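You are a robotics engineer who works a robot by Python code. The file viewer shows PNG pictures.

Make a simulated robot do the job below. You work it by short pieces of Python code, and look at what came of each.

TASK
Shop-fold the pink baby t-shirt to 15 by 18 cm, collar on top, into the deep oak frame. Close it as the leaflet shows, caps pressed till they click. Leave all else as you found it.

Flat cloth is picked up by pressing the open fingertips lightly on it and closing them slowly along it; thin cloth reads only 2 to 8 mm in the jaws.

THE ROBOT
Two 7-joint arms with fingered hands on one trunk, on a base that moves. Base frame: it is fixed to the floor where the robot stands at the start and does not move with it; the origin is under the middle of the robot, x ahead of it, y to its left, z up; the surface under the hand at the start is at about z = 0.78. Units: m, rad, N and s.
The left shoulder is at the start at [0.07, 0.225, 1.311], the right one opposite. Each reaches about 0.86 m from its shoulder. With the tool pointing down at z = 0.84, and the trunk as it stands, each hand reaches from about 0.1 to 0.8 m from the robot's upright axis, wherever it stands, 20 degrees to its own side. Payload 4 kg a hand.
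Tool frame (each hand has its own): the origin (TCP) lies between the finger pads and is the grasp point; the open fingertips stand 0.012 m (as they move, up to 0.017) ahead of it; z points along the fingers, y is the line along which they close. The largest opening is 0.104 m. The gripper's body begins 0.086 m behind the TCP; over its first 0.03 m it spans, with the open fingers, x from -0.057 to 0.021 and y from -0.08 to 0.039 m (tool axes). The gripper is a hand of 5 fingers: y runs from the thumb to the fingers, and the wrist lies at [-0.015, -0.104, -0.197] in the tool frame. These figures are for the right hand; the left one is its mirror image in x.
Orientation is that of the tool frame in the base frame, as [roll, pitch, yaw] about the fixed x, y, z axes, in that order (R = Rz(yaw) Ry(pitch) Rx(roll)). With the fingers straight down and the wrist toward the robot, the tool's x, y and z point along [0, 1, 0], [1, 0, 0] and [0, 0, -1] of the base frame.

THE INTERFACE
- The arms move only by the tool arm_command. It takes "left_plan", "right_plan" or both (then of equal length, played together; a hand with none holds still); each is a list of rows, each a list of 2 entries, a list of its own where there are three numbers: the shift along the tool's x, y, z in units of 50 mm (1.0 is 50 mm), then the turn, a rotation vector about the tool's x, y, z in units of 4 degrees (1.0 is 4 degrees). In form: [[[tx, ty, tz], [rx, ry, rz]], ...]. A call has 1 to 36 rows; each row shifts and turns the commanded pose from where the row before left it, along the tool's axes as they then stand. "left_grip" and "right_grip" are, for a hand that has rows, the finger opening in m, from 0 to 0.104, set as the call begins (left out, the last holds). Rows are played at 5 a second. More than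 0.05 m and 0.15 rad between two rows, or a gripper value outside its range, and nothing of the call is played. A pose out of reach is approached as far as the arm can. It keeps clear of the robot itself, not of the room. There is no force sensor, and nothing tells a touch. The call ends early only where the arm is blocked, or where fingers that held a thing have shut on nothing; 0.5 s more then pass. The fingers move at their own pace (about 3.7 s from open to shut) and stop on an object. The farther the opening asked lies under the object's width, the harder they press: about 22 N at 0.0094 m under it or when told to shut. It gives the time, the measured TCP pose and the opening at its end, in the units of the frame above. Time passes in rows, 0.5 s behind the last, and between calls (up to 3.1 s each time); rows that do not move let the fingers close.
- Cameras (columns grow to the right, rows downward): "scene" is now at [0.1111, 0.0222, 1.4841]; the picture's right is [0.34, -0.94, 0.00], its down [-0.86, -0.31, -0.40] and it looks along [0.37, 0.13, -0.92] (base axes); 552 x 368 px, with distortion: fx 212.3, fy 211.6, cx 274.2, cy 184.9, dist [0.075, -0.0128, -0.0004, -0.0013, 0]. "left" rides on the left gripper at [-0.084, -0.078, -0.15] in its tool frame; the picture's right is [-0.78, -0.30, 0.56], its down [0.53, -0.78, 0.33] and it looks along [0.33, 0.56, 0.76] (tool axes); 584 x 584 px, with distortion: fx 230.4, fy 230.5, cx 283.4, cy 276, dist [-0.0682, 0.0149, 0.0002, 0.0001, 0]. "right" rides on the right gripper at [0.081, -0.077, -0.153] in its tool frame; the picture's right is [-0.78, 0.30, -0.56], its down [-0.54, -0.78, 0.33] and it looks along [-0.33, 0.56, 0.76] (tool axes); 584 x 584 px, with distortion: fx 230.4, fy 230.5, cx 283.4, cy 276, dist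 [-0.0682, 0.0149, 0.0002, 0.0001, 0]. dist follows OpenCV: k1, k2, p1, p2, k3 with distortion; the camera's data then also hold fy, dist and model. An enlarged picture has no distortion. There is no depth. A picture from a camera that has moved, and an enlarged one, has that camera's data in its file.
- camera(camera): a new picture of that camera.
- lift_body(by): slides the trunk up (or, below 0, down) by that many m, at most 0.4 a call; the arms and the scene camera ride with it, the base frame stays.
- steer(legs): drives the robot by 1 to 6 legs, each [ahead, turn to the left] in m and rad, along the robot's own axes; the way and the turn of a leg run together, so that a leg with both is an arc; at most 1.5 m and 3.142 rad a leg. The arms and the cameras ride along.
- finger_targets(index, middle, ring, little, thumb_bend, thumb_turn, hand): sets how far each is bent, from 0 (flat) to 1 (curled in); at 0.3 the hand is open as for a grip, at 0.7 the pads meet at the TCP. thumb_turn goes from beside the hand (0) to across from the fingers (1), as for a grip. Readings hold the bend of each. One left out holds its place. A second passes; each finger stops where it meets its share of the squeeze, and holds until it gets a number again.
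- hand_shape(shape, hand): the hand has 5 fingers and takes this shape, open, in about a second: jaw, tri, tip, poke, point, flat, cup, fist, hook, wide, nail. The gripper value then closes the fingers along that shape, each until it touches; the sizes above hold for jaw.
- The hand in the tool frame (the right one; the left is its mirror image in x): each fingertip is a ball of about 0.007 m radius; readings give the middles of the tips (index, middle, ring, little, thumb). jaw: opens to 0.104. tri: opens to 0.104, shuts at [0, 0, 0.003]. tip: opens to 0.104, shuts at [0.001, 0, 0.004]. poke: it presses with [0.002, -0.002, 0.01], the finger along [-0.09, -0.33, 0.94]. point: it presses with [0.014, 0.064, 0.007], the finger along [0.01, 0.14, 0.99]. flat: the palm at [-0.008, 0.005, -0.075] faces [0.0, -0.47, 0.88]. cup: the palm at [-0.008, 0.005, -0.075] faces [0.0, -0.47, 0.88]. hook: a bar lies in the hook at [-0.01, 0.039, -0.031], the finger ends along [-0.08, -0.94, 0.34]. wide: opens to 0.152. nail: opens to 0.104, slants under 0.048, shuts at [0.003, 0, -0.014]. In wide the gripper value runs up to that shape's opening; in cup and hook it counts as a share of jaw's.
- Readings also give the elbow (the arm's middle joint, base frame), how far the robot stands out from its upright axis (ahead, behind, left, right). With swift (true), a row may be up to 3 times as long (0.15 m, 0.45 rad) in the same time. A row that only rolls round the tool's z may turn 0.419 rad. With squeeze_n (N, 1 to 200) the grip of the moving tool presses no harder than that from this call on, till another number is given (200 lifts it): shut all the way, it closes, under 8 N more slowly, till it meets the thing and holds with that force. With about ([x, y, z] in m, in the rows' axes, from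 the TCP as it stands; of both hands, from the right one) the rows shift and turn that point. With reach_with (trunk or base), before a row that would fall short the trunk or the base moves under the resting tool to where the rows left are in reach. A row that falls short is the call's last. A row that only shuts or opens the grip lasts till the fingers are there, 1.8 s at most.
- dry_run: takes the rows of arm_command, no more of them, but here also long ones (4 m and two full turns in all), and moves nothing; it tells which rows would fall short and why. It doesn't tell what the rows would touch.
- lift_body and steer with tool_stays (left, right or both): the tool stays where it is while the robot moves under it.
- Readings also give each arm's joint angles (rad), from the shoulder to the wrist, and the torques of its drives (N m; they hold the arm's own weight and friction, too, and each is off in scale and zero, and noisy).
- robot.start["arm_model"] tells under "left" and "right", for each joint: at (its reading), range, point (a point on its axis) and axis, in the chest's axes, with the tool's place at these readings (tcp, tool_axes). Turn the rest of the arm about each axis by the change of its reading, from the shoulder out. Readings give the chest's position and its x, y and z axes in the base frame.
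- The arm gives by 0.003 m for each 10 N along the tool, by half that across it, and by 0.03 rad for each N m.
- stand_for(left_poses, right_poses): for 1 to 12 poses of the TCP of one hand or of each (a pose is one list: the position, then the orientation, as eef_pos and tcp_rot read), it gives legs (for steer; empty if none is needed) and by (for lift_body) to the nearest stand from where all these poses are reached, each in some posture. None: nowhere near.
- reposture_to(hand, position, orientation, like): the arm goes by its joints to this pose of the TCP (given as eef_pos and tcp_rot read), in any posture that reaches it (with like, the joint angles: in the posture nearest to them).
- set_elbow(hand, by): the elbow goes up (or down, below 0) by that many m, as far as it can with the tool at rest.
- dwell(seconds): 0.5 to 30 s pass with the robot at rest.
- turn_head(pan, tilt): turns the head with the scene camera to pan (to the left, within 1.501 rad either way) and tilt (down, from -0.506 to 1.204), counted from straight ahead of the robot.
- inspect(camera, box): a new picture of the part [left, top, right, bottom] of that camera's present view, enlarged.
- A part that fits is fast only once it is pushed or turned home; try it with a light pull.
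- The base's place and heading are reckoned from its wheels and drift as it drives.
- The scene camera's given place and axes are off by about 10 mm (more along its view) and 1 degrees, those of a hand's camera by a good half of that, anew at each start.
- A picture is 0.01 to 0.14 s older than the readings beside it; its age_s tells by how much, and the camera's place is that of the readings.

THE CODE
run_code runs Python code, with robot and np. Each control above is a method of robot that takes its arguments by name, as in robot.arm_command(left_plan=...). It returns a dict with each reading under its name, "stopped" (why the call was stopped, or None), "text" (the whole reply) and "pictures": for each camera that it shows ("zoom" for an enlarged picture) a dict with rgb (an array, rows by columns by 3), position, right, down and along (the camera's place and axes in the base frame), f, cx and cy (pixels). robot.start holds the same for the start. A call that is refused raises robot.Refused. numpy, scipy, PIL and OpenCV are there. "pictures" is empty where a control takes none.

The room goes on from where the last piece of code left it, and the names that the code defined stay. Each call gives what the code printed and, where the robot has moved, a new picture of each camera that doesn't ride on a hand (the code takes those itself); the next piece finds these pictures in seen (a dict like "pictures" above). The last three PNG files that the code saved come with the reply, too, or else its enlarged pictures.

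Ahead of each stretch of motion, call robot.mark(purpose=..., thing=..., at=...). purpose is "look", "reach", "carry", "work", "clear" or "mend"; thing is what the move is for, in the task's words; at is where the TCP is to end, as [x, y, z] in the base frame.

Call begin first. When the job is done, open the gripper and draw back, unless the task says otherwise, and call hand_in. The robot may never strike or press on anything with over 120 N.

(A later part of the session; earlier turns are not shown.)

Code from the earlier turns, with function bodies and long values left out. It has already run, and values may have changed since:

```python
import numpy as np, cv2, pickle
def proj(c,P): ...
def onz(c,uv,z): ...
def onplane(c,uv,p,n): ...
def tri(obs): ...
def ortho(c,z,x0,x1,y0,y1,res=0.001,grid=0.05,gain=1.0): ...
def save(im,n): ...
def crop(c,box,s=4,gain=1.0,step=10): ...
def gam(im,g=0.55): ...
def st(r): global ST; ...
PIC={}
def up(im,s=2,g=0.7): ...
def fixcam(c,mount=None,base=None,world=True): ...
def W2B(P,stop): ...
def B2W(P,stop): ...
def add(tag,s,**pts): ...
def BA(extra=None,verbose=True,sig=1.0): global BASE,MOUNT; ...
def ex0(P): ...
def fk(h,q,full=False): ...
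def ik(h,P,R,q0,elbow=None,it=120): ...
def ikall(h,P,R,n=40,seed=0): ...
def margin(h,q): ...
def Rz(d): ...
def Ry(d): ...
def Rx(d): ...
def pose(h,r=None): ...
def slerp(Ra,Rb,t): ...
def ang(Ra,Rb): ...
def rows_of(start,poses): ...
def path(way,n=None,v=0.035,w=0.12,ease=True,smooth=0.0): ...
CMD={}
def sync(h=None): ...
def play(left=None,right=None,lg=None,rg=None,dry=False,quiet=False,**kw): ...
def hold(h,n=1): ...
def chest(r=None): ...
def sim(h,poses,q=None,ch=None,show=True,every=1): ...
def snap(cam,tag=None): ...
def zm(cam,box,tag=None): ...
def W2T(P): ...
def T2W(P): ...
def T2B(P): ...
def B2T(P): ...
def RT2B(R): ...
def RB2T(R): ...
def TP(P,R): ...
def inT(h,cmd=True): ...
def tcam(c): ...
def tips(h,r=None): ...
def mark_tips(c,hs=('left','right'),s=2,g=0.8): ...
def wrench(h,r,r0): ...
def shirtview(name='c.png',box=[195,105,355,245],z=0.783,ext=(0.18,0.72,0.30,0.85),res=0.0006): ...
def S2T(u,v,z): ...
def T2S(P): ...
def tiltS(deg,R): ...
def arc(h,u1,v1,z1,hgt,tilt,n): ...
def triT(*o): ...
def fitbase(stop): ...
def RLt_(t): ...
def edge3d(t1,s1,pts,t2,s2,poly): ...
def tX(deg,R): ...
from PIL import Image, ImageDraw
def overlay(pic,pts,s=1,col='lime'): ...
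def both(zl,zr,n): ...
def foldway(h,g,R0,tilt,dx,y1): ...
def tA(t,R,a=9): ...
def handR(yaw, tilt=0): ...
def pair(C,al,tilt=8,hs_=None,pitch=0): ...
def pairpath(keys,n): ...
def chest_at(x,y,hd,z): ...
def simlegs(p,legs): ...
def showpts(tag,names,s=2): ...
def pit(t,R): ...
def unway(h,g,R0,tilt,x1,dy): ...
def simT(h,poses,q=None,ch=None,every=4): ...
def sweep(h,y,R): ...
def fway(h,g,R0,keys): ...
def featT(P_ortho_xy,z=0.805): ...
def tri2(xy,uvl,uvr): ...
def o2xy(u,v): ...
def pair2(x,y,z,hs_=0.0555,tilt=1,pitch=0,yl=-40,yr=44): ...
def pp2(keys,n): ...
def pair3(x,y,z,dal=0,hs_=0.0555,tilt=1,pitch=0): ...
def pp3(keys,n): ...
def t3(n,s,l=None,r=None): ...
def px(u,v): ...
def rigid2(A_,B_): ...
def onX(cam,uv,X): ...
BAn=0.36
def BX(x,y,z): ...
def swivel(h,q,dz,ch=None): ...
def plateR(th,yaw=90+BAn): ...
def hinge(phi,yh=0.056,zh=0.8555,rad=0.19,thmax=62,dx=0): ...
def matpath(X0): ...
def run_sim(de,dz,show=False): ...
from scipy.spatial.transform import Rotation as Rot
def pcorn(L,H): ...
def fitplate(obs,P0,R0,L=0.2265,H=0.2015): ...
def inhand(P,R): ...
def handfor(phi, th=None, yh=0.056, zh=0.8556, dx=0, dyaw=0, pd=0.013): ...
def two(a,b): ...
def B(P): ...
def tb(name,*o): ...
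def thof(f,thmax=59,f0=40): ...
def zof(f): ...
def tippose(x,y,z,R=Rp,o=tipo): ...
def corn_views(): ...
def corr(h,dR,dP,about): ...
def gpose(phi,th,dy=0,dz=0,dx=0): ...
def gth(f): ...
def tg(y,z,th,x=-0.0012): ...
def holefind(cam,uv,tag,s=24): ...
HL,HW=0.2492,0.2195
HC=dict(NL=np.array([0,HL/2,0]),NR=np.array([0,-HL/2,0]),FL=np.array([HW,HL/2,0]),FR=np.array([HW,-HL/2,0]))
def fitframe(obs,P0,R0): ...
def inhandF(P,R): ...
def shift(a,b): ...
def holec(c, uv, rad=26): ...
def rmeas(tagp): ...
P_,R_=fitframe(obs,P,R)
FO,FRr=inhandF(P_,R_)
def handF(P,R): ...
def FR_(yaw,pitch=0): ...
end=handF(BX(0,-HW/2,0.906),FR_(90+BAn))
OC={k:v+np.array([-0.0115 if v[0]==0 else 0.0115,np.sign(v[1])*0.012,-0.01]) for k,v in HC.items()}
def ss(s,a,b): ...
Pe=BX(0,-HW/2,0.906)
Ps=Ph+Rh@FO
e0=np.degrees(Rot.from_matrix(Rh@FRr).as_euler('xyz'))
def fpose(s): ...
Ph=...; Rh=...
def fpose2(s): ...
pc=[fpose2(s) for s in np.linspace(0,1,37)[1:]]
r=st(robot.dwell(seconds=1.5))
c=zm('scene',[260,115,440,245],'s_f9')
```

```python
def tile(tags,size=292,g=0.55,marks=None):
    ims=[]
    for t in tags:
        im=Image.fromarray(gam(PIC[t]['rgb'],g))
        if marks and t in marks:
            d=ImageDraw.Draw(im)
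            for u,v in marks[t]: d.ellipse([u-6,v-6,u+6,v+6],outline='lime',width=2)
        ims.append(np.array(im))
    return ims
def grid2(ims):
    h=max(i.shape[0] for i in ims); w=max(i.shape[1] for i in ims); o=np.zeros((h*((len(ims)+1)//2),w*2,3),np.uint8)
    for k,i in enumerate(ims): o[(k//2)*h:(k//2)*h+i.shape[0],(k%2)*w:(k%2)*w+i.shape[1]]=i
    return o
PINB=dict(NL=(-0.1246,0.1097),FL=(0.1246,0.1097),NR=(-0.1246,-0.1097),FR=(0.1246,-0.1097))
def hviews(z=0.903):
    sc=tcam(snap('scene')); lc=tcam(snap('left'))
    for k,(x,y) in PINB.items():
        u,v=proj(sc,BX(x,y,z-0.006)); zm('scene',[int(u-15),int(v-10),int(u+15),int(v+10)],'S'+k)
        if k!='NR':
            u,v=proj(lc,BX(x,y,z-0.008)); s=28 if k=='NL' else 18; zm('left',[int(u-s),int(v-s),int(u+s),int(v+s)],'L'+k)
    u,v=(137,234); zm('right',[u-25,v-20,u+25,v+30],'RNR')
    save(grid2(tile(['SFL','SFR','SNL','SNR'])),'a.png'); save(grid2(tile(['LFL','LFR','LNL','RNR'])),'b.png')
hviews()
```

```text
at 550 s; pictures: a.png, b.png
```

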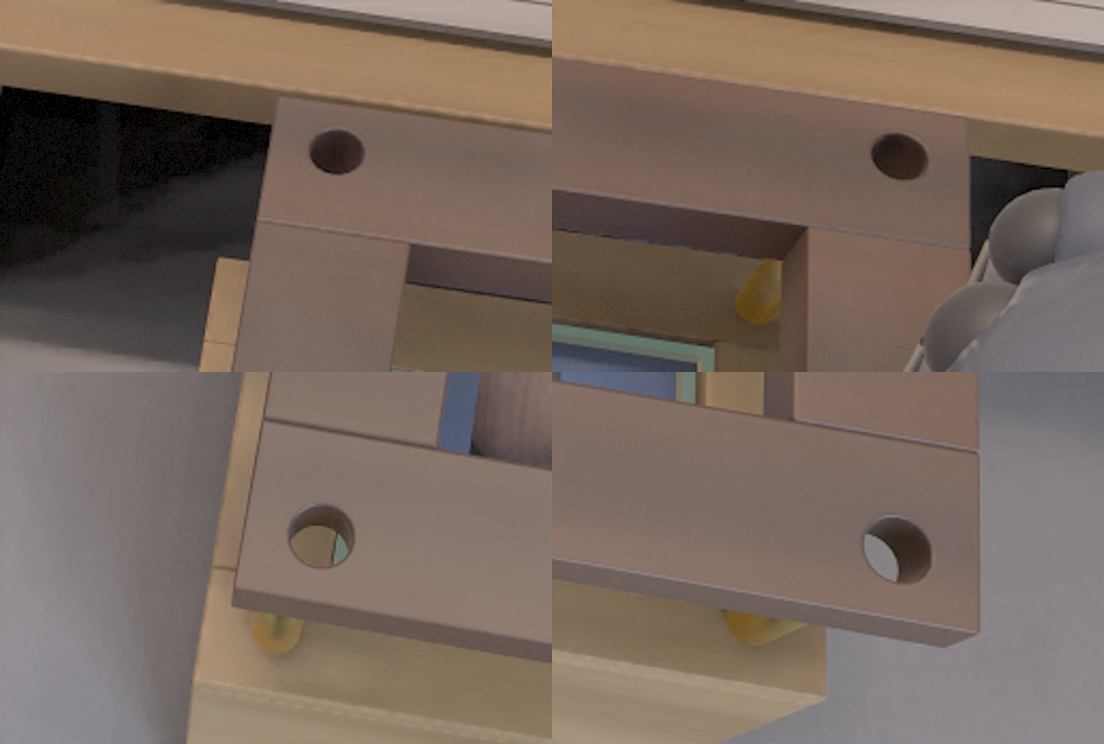

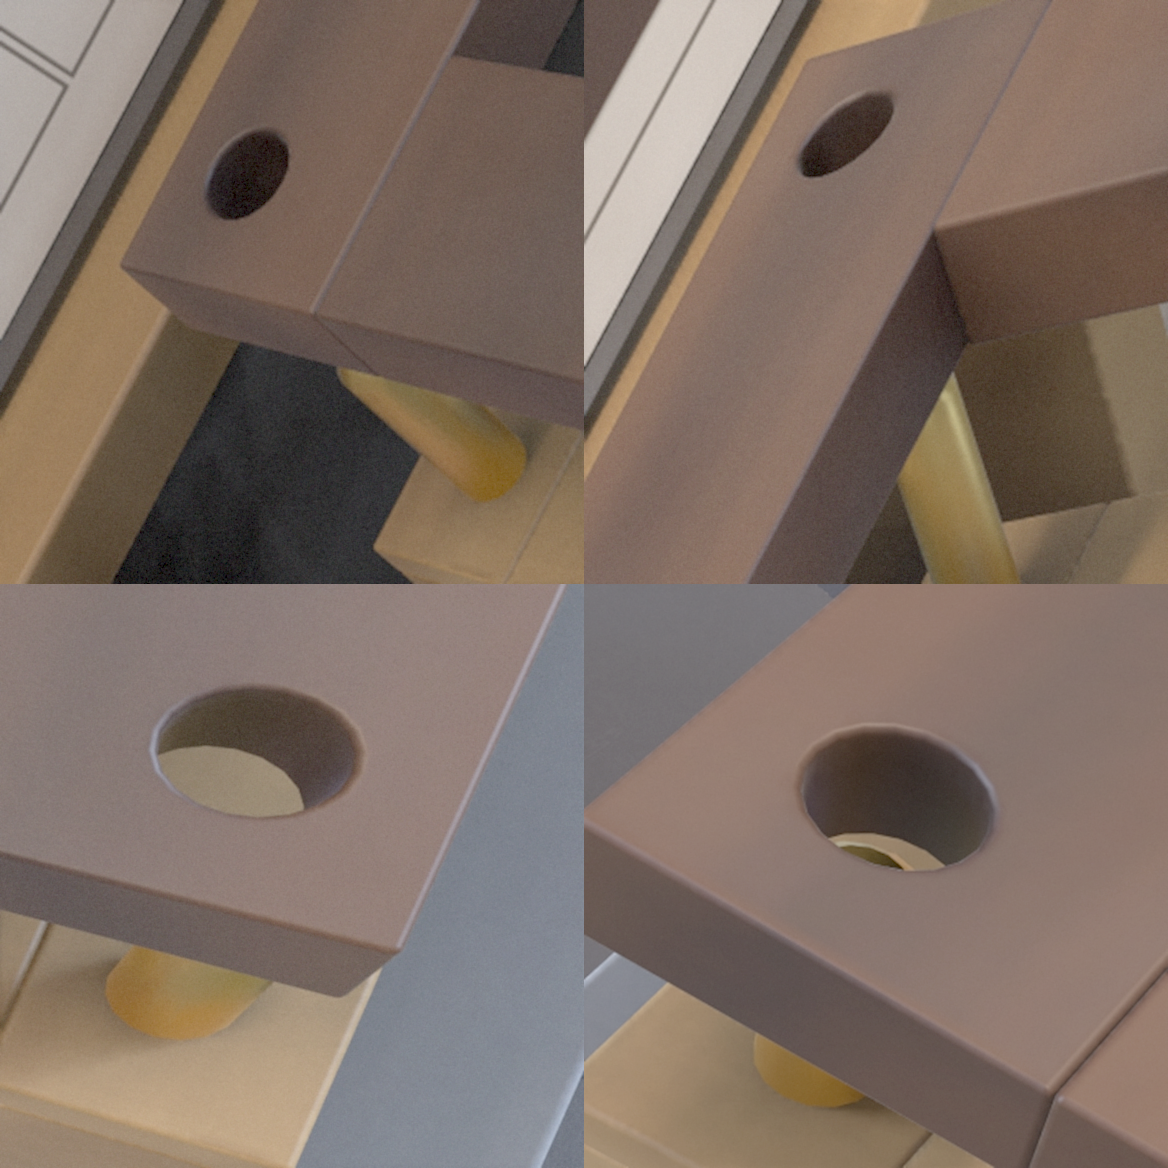

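```python
pNL=tb('pinNL',('lN',(285,466)),('sN',(77,240))); pFL=tb('pinFL',('lF',(91,402)),('sF',(125,100)))
for t,uv in (('a2',(386,82)),('sNR',(226,354)),('sN',(77,240)),('sF',(125,100))): print(t,B(onz(tcam(t),uv,0.8855)))
print('bases',B(onz(tcam('SNL'),(277,258),0.8605)),B(onz(tcam('SFR'),(208,302),0.8605)),B(onz(tcam('LFL'),(492,462),0.8605)),B(onz(tcam('LNL'),(172,406),0.8605)))
hNL=tb('hNL',('SNL',(321,164)),('LNL',(258,167))); hFL=tb('hFL',('SFL',(336,151)),('LFL',(248,174))); hFR=tb('hFR',('SFR',(348,156)),('LFR',(262,134))); hNR=tb('hNR sr',('SNR',(345,177)),('RNR',(313,213)))
# frame keys after the quarter turn: frame NL->box NR, NR->box FR, FL->box NL, FR->box FL
obs=[('SNL','FL',(321,164)),('LNL','FL',(258,167)),('SFL','FR',(336,151)),('LFL','FR',(248,174)),('SFR','NR',(348,156)),('LFR','NR',(262,134)),('SNR','NL',(345,177))]
P,R=fitframe(obs,BX(0,-HW/2,0.903),Rz(90)); print({k:B(P+R@v) for k,v in HC.items()})
```

```text
pinNL [-0.1245  0.1084  0.8857] [0.0003, 0.0003]
pinFL [0.124  0.1088 0.8853] [0.0001, 0.0001]
a2 [ 0.084  -0.2227  0.8855]
sNR [-0.124  -0.1108  0.8855]
sN [-0.1247  0.1086  0.8855]
sF [0.124  0.1089 0.8855]
bases [-0.1246  0.1084  0.8605] [ 0.1247 -0.1111  0.8605] [0.1252 0.1084 0.8605] [-0.1242  0.1084  0.8605]
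hNL [-0.1197  0.1041  0.9022] [0.0001, 0.0001]
hFL [0.1288 0.1024 0.9053] [0.0002, 0.0002]
hFR [ 0.1275 -0.1172  0.9063] [0.0003, 0.0003]
hNR sr [-0.1224 -0.1126  0.9088] [0.0006, 0.0006]
res mm [0.1 0.2 0.3 0.2 0.3 0.2 0.2] rpy [-0.57  0.38 89.9 ]
{'NL': [0.2413, 0.0652, 0.9037], 'NR': [0.4905, 0.0647, 0.9062], 'FL': [0.2417, 0.2847, 0.9022], 'FR': [0.4909, 0.2842, 0.9047]}
{'NL': array([-0.1215, -0.1153,  0.9037]), 'NR': array([ 0.1277, -0.1173,  0.9062]), 'FL': array([-0.1197,  0.1042,  0.9022]), 'FR': array([0.1295, 0.1022, 0.9047])}
at 550 s; pictures: none, as the robot has not moved
```

```python
PINS=dict(NL=BX(-0.1245,0.1084,0.8855),FL=BX(0.1244,0.1086,0.8855),NR=BX(-0.1243,-0.1109,0.8855),FR=BX(0.1247,-0.1111,0.8855))
pcen=np.mean(list(PINS.values()),0)
def fcorr(P,R,zc,pitch=0.3):
    # move the commanded hand so that the measured frame goes to the pins' centre, top face at zc
    c=P+R@np.array([HW/2,0,0]); Rt=Rz(90+BAn)@Ry(pitch); dR=Rt@R.T
    Ph,Rh=inT('right'); tgt=np.array([pcen[0],pcen[1],zc])
    print('shift',(tgt-c).round(4),'rot',np.degrees(Rot.from_matrix(dR).as_rotvec()).round(2))
    return TP(tgt+dR@(Ph-c),dR@Rh)
h=fcorr(P,R,0.8995)
r=play(right=path([CMD['right'],h],n=6)+[h]*3)
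hviews(0.8995)
```

```text
shift [-0.0039  0.0052 -0.0047] rot [0.08 0.57 0.46]
right at [0.3695 0.113  0.9051] err [ 0.7376 -0.2862 -0.3874] rot [-0.1   0.28 -0.56] grip 0.0182
at 552 s; pictures: scene, a.png, b.png
```

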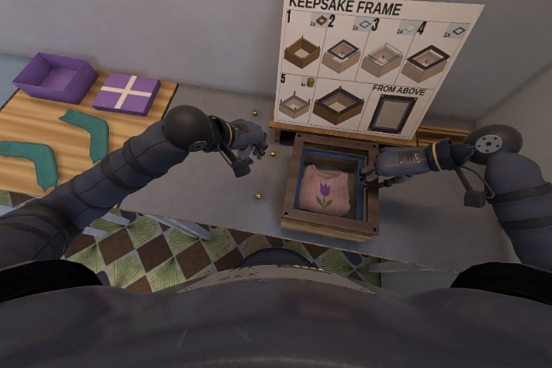

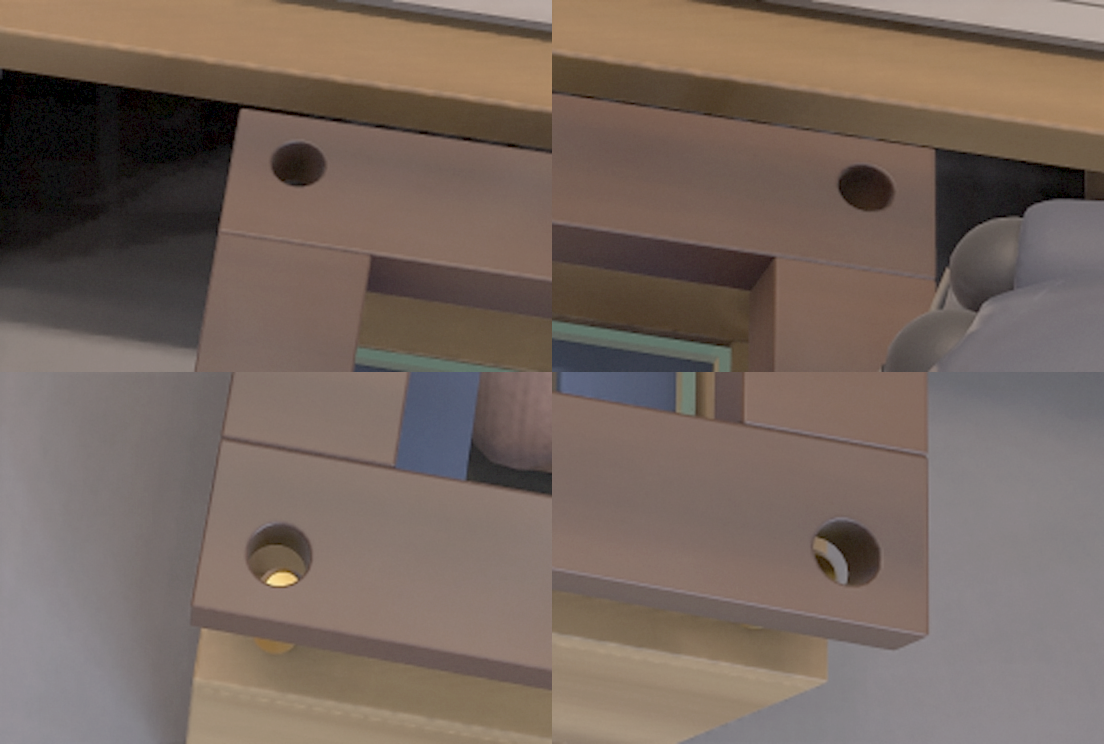

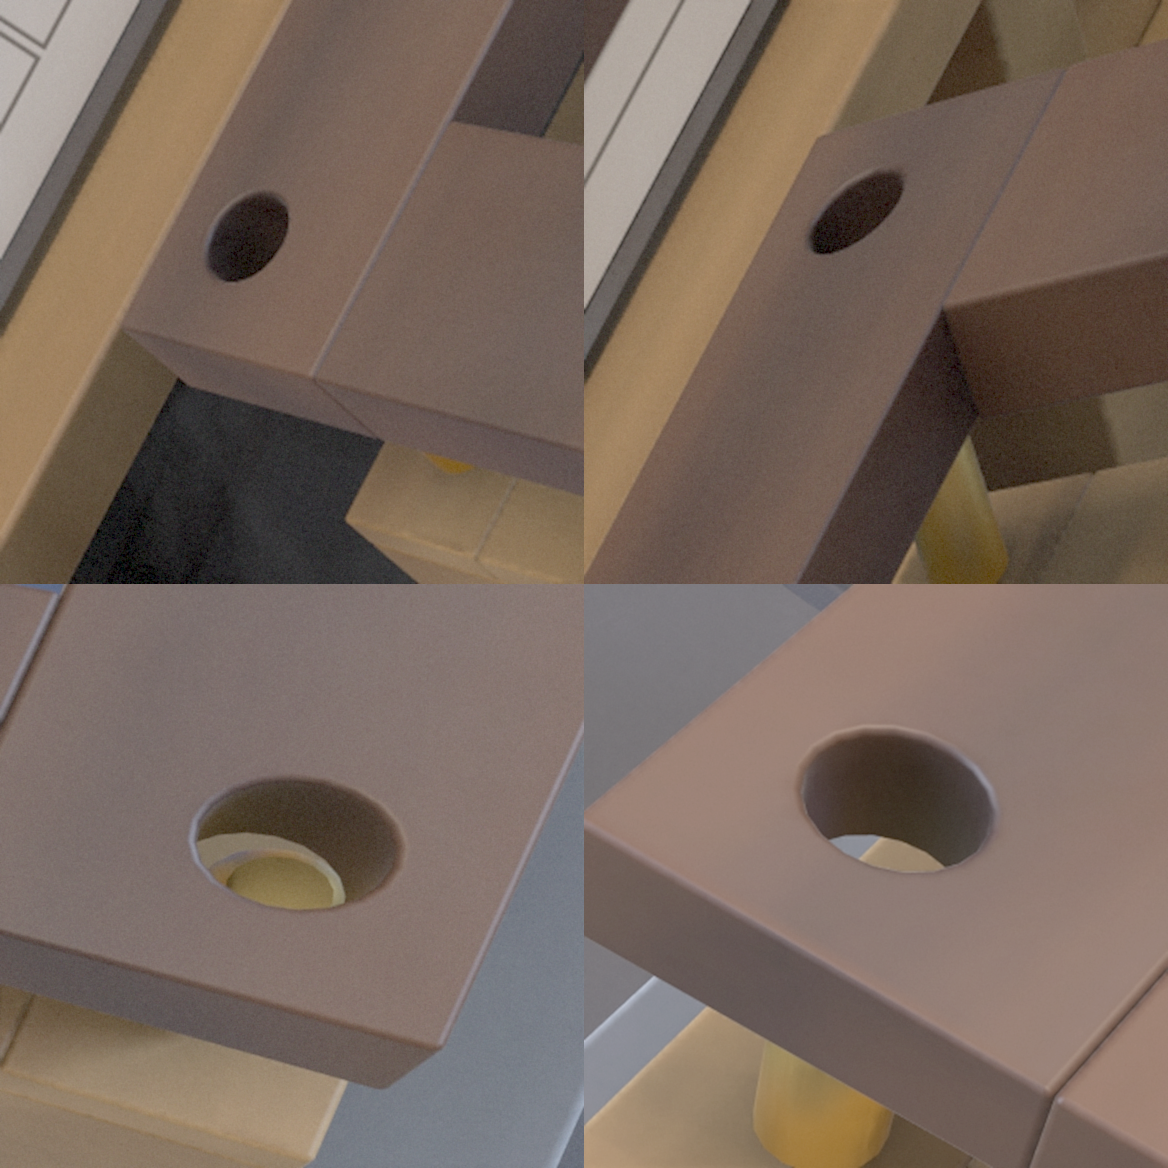

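```python
obs=[('SNL','FL',(279,183)),('LNL','FL',(297,259)),('SFL','FR',(298,163)),('LFL','FR',(248,236)),('SFR','NR',(314,187)),('LFR','NR',(273,211)),('SNR','NL',(294,180))]
P,R=fitframe(obs,BX(0,-HW/2,0.9),Rz(90))
m=dict(NL='FL',FL='FR',FR='NR',NR='NL')
print({k:((P+R@HC[m[k]])-PINS[k]).round(4).tolist() for k in m})
tb('hNL',('SNL',(279,183)),('LNL',(297,259))); tb('hFL',('SFL',(298,163)),('LFL',(248,236))); tb('hFR',('SFR',(314,187)),('LFR',(273,211)))
```

```text
res mm [0.1 0.2 0.2 0.2 0.2 0.2 0.2] rpy [ 0.02  0.13 89.9 ]
{'NL': [0.238, 0.0711, 0.8997], 'NR': [0.4872, 0.0707, 0.8996], 'FL': [0.2384, 0.2906, 0.8992], 'FR': [0.4876, 0.2902, 0.8991]}
{'NL': [0.0015, 0.0018, 0.0137], 'FL': [0.0018, -0.0004, 0.0136], 'FR': [-0.0003, -0.0002, 0.0141], 'NR': [-0.0005, 0.0016, 0.0142]}
hNL [-0.1229  0.11    0.8991] [0.0001, 0.0001]
hFL [0.1257 0.1083 0.8996] [0.0002, 0.0002]
hFR [ 0.1242 -0.1112  0.8999] [0.0002, 0.0002]
at 552 s; pictures: none, as the robot has not moved
```

```python
h=fcorr(P,R,0.8985,pitch=0.13)
dn=lambda h,d: (h[0]+np.array([0,0,-d]),h[1])
r0=ST
r=play(right=path([CMD['right'],h],n=3)+[dn(h,d) for d in(0.0005,0.0015,0.003,0.005,0.007,0.008)])
print(wrench('right',r,r0))
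hviews(0.8905)
```

```text
shift [-0.0006 -0.0007 -0.0009] rot [ 0.   -0.02  0.46]
right at [0.37   0.1127 0.9013] err [1.0037 0.0739 4.7235] rot [ 0.13 -0.25 -0.56] grip 0.0182
[-0.4289 -1.1305 10.9816]
at 554 s; pictures: scene, a.png, b.png
```

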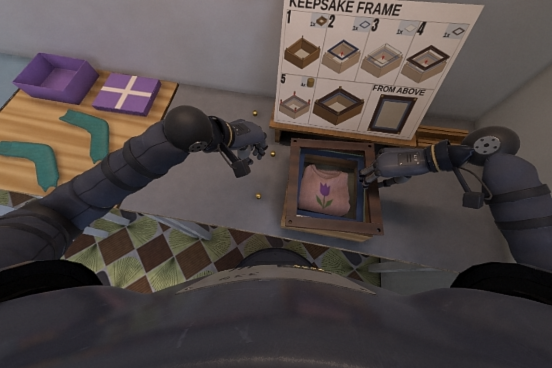

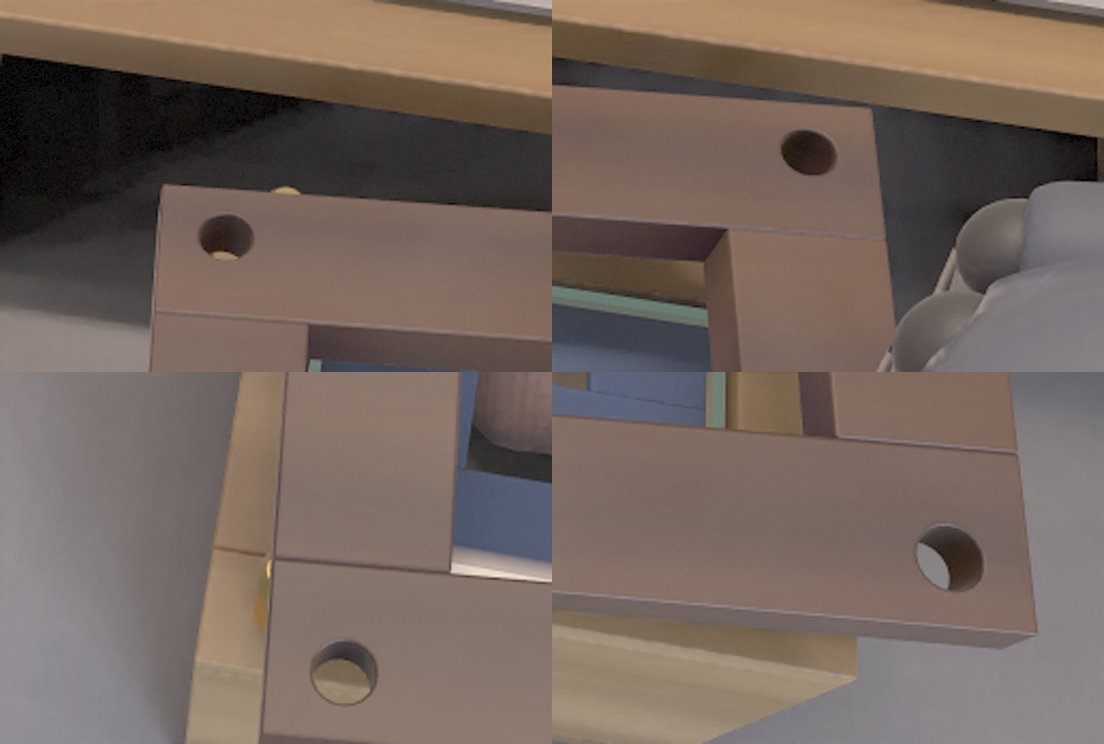

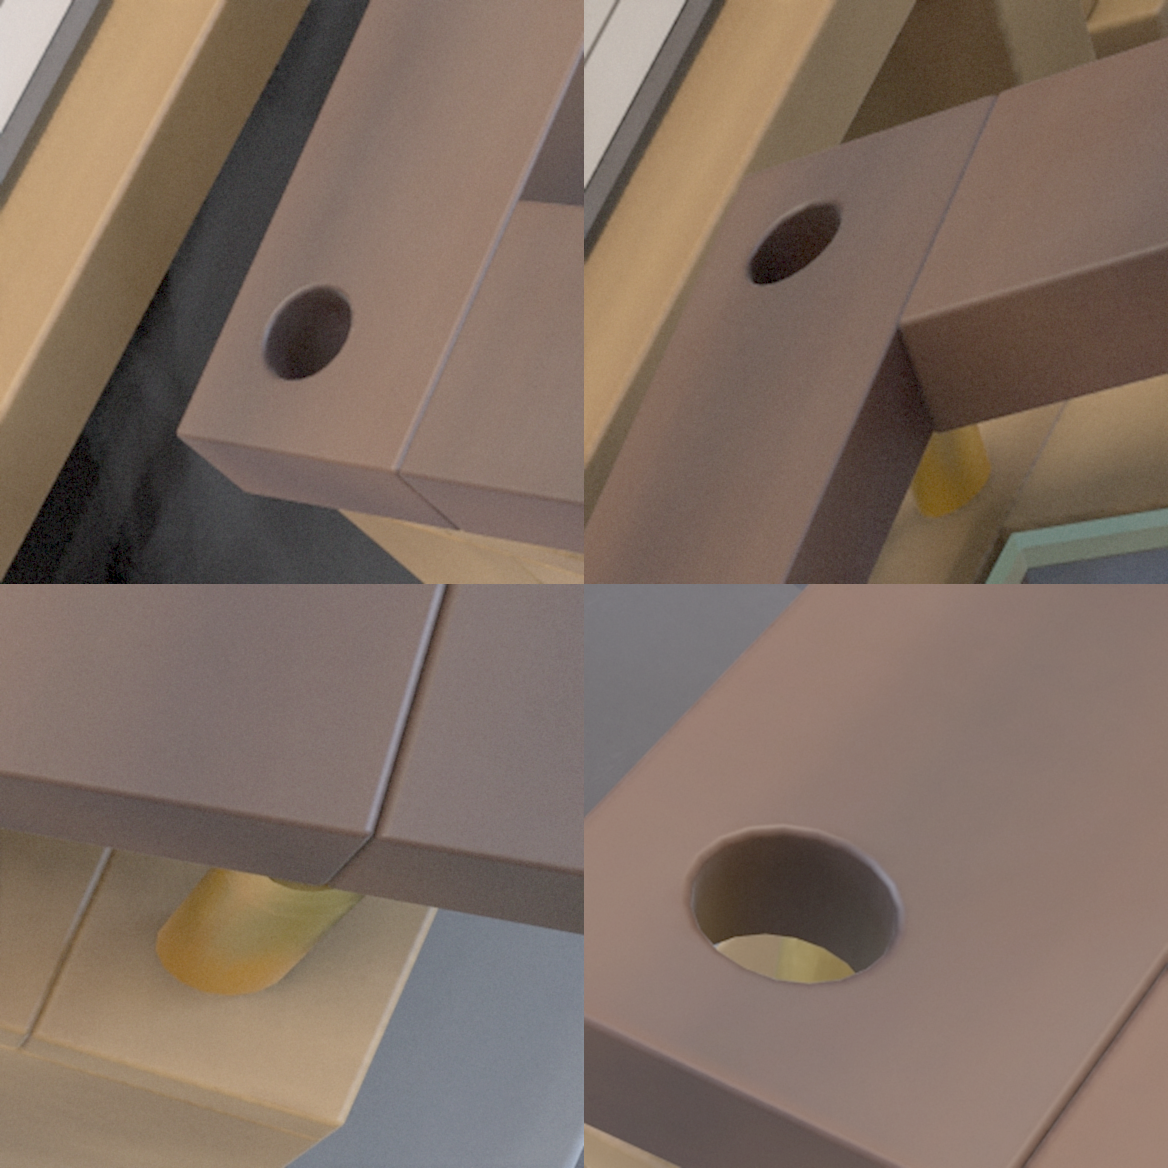

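```python
obs=[('SNL','FL',(344,300)),('SFL','FR',(225,237)),('LFL','FR',(307,333)),('SFR','NR',(256,152)),('LFR','NR',(211,242)),('SNR','NL',(398,185))]
P,R=fitframe(obs,BX(0,-HW/2,0.9),Rz(94))
print({k:((P+R@HC[m[k]])-PINS[k]).round(4).tolist() for k in m})
inhandF(P,R); print(ST['right_gripper_width'],ST['right_fingertips'],ST['right_bend'])
c=zm('right',[255,270,335,350],'r_f10y'); d=zm('scene',[350,155,410,205],'s_f10y'); save(two(gam(c['rgb'],0.55),gam(d['rgb'],0.55)),'a.png')
c=zm('left',[380,20,480,120],'l_f10y'); save(gam(c['rgb'],0.55),'b.png')
```

```text
res mm [0.1 0.3 0.3 0.3 0.2 0.2] rpy [ 0.1  -0.13 95.26]
{'NL': [0.2394, 0.0592, 0.8972], 'NR': [0.4876, 0.082, 0.8968], 'FL': [0.2193, 0.2777, 0.8977], 'FR': [0.4675, 0.3006, 0.8973]}
{'NL': [-0.0176, -0.0111, 0.0122], 'FL': [-0.0183, 0.01, 0.0118], 'FR': [0.0001, 0.0111, 0.0113], 'NR': [0.0009, -0.0104, 0.0117]}
in hand [-0.001  -0.0061  0.0037] rpy vs nominal [0.75 5.72 4.65]
tips in frame [[0.0218, 0.0092, 0.0012], [0.0231, -0.0087, 0.0013], [-0.0137, 0.0013, -0.001]]
0.0182 [[0.0099, 0.0149, 0.0046], [-0.0078, 0.0176, 0.0048], [-0.0254, -0.0036, -0.0657], [-0.0376, -0.0057, -0.0707], [-0.0008, -0.0199, 0.0033]] [0.63, 0.62, 1.0, 1.0, 0.62, 1.0]
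at 554 s; pictures: a.png, b.png
```

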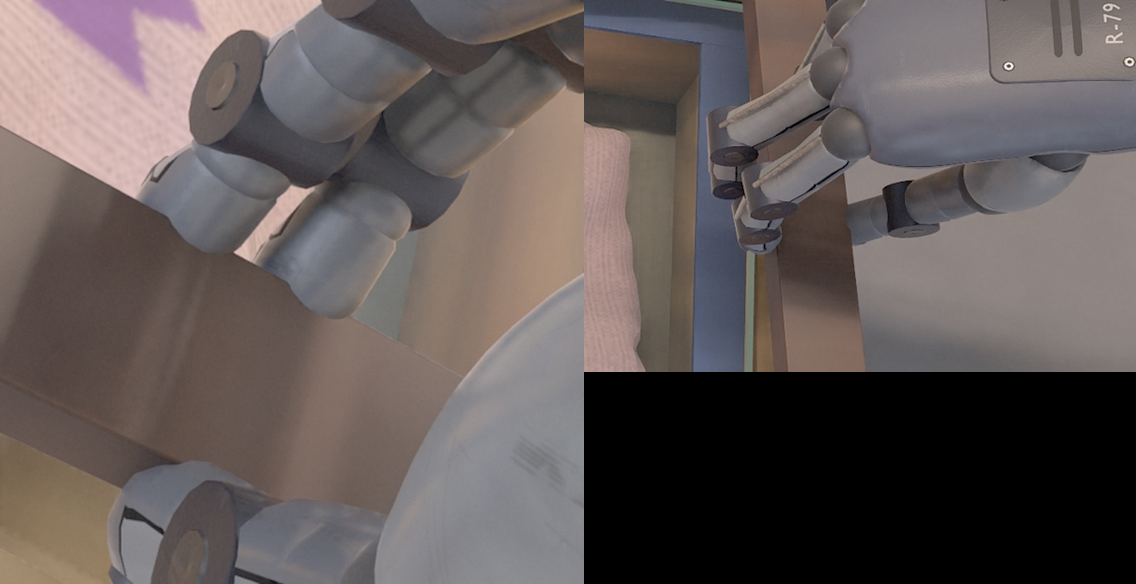

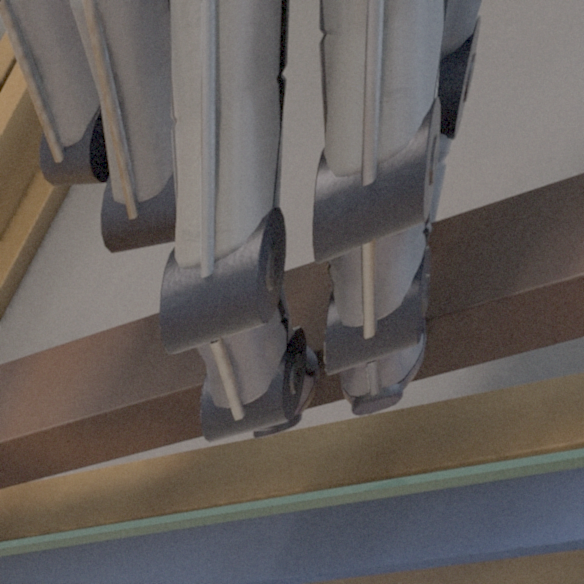

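```python
robot.mark(purpose='mend',thing='front frame, line holes up with pins',at=list(T2W(BX(0,-0.108,0.906))))
r1=ST
r=play(right=path([CMD['right'],dn(h,-0.002)],n=5)+[dn(h,-0.002)]*3)
print(wrench('right',r,r0),r['right_fingertips'])
hviews(0.8995)
```

```text
right at [0.3698 0.1122 0.9065] err [ 0.8037 -0.4261 -0.0765] rot [-0.08  0.07 -0.45] grip 0.0182
[-0.5707 -0.1606 -0.1407] [[0.0094, 0.0162, 0.0037], [-0.0078, 0.0176, 0.0048], [-0.0254, -0.0036, -0.0657], [-0.0376, -0.0057, -0.0707], [-0.0006, -0.0198, 0.0033]]
at 556 s; pictures: scene, a.png, b.png
```

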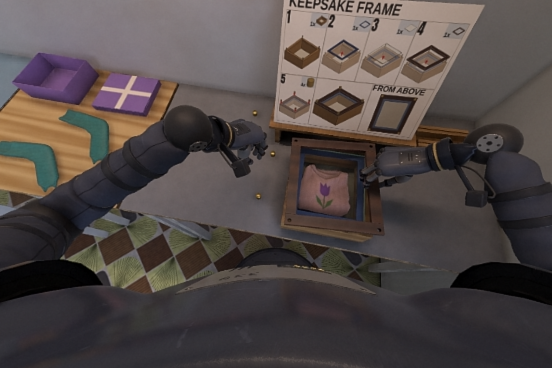

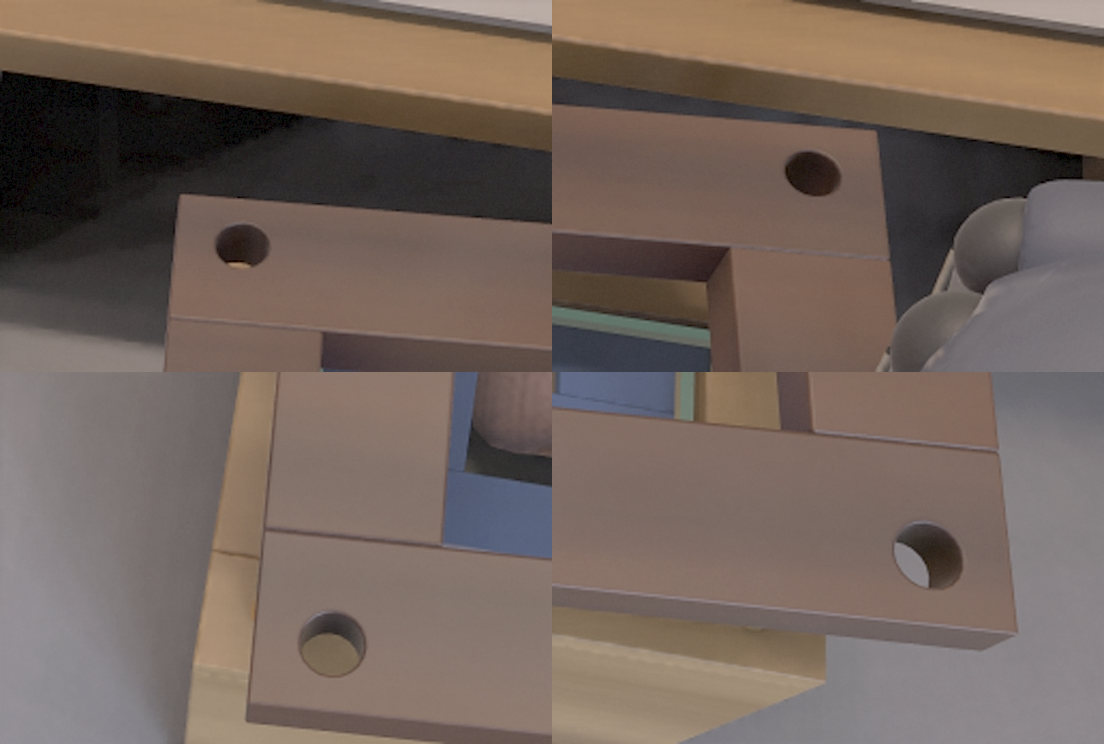

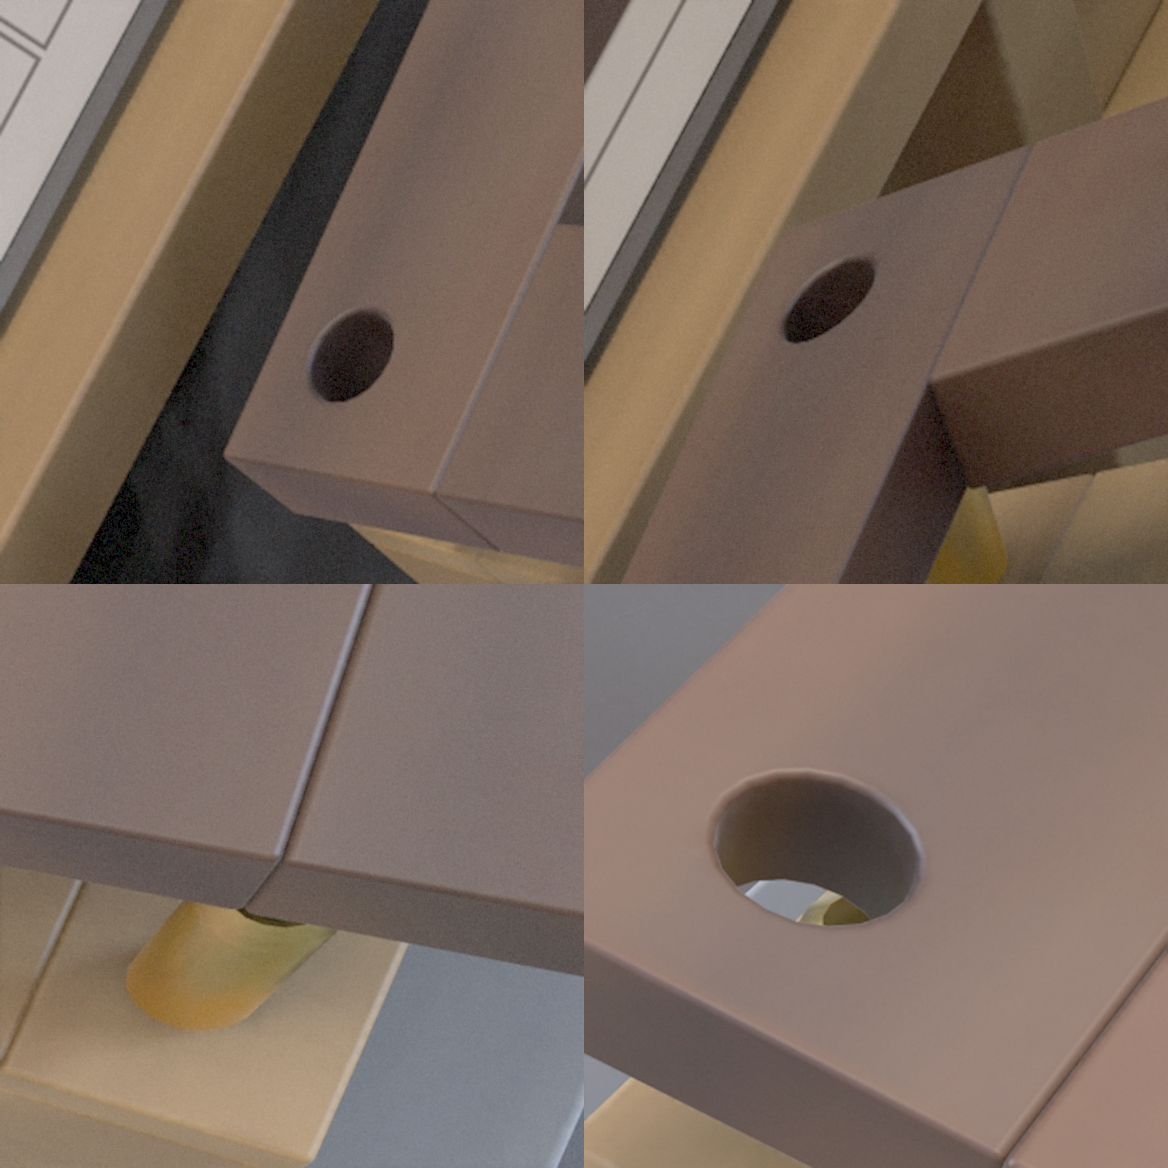

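```python
def fitH(obs,yaw=90):
    P,R=fitframe(obs,BX(0,-HW/2,0.9),Rz(yaw))
    print({k:((P+R@HC[m[k]])-PINS[k]).round(4).tolist() for k in m}); inhandF(P,R); return P,R
P,R=fitH([('SNL','FL',(332,272)),('SFL','FR',(242,245)),('LFL','FR',(351,355)),('SFR','NR',(260,173)),('LFR','NR',(245,300)),('SNR','NL',(376,183))],94)
```

```text
res mm [0.1 0.2 0.2 0.2 0.2 0.2] rpy [ 1.68  0.58 94.1 ]
{'NL': [0.2384, 0.0612, 0.905], 'NR': [0.4869, 0.079, 0.8977], 'FL': [0.2227, 0.2802, 0.9028], 'FR': [0.4712, 0.2979, 0.8954]}
{'NL': [-0.0142, -0.0086, 0.0173], 'FL': [-0.0146, 0.0073, 0.0099], 'FR': [-0.0006, 0.0081, 0.0122], 'NR': [-0.0001, -0.0083, 0.0195]}
in hand [-0.0004 -0.0062  0.0046] rpy vs nominal [1.84 6.29 3.36]
tips in frame [[0.0227, 0.0086, 0.0031], [0.0232, -0.0087, 0.0026], [-0.0137, 0.0006, -0.0003]]
at 556 s; pictures: none, as the robot has not moved
```

```python
r=play(right=path([CMD['right'],dn(h,-0.008)],n=3)+[dn(h,-0.008)]*6)
print(wrench('right',r,r0),r['right_fingertips'])
hviews(0.905)
```

```text
right at [0.3695 0.1116 0.913 ] err [ 0.5037 -1.0261  0.4235] rot [ 0.44  0.07 -0.45] grip 0.0166
[-0.3617 -1.6351  2.4233] [[0.007, 0.0112, 0.0027], [-0.0085, 0.0138, 0.0031], [-0.0254, -0.0036, -0.0657], [-0.0376, -0.0057, -0.0707], [0.0027, -0.0195, 0.0035]]
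at 558 s; pictures: scene, a.png, b.png
```

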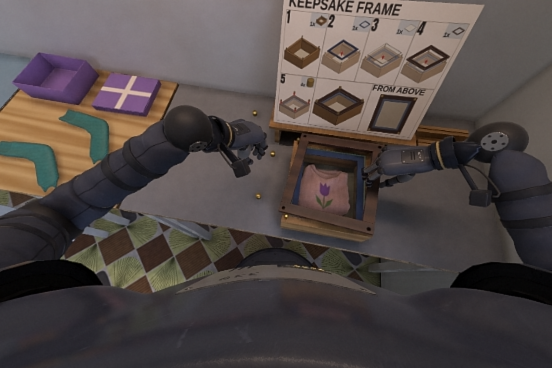

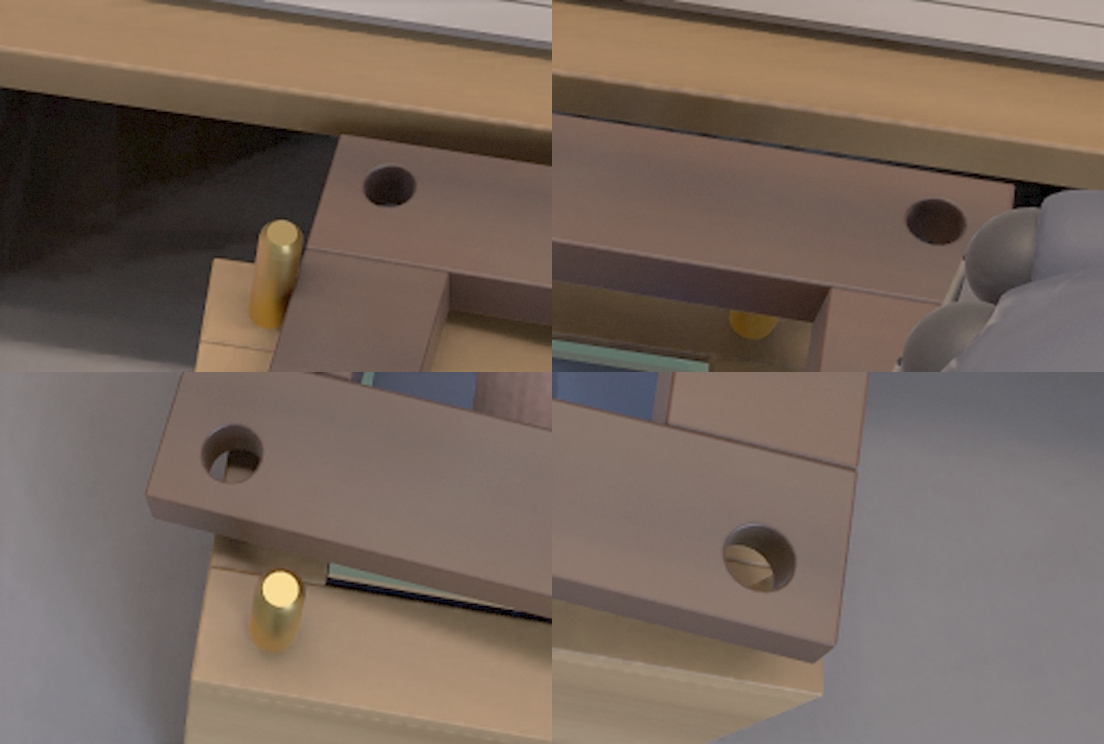

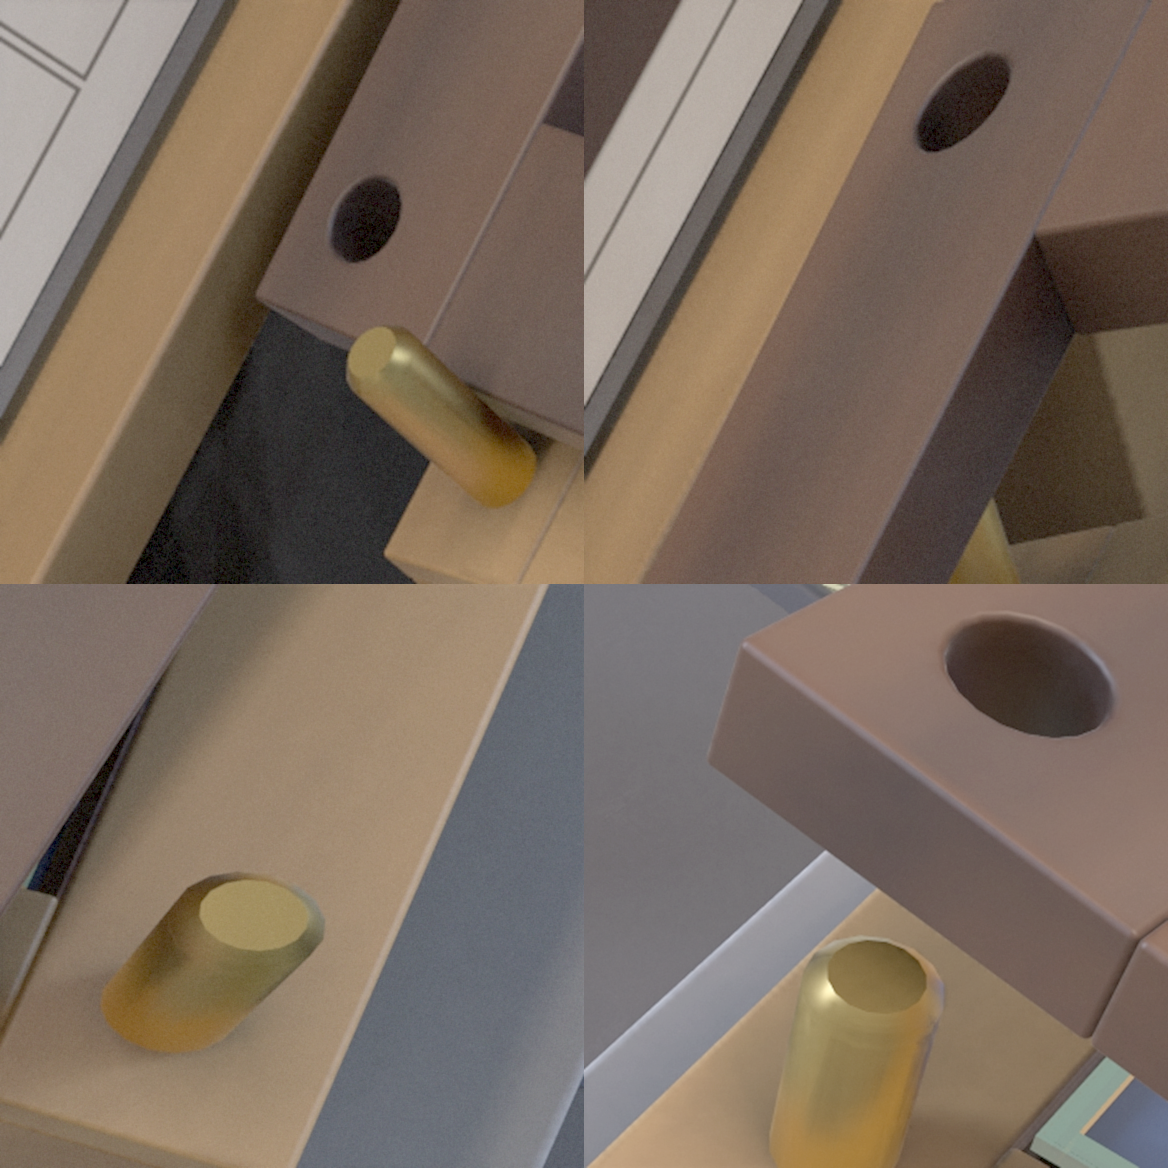

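```python
P,R=fitH([('SNL','FL',(232,82)),('SFL','FR',(389,186)),('LFL','FR',(366,219)),('SFR','NR',(383,221)),('LFR','NR',(379,102)),('SNR','NL',(207,186))],84)
c=zm('right',[255,270,335,350],'r_f10y'); d=zm('scene',[350,155,410,205],'s_f10y'); save(two(gam(c['rgb'],0.55),gam(d['rgb'],0.55)),'a.png')
c=zm('left',[250,20,584,354],'l_f11'); save(gam(c['rgb'],0.55),'b.png')
c=zm('scene',[260,115,440,245],'s_f11'); save(gam(c['rgb'],0.6),'c.png')
print({k:(P+R@v).round(4).tolist() for k,v in OC.items()})
```

```text
res mm [0.1 0.2 0.2 0.2 0.2 0.1] rpy [-0.    7.58 83.55]
{'NL': [0.2366, 0.0844, 0.9024], 'NR': [0.4842, 0.0564, 0.9025], 'FL': [0.261, 0.3006, 0.8735], 'FR': [0.5086, 0.2726, 0.8735]}
{'NL': [0.0241, 0.0118, -0.012], 'FL': [0.0228, -0.018, -0.012], 'FR': [-0.0033, -0.0145, 0.017], 'NR': [-0.0019, 0.0149, 0.0169]}
in hand [ 0.0015 -0.0059  0.01  ] rpy vs nominal [-0.92 13.74 -7.37]
tips in frame [[0.0141, 0.0075, 0.0111], [0.0186, -0.0076, 0.0115], [-0.0147, -0.0006, 0.003]]
{'NL': [0.2232, 0.0731, 0.8941], 'NR': [0.4947, 0.0424, 0.8941], 'FL': [0.2502, 0.3119, 0.8621], 'FR': [0.5217, 0.2812, 0.8621]}
at 558 s; pictures: a.png, b.png, c.png
```

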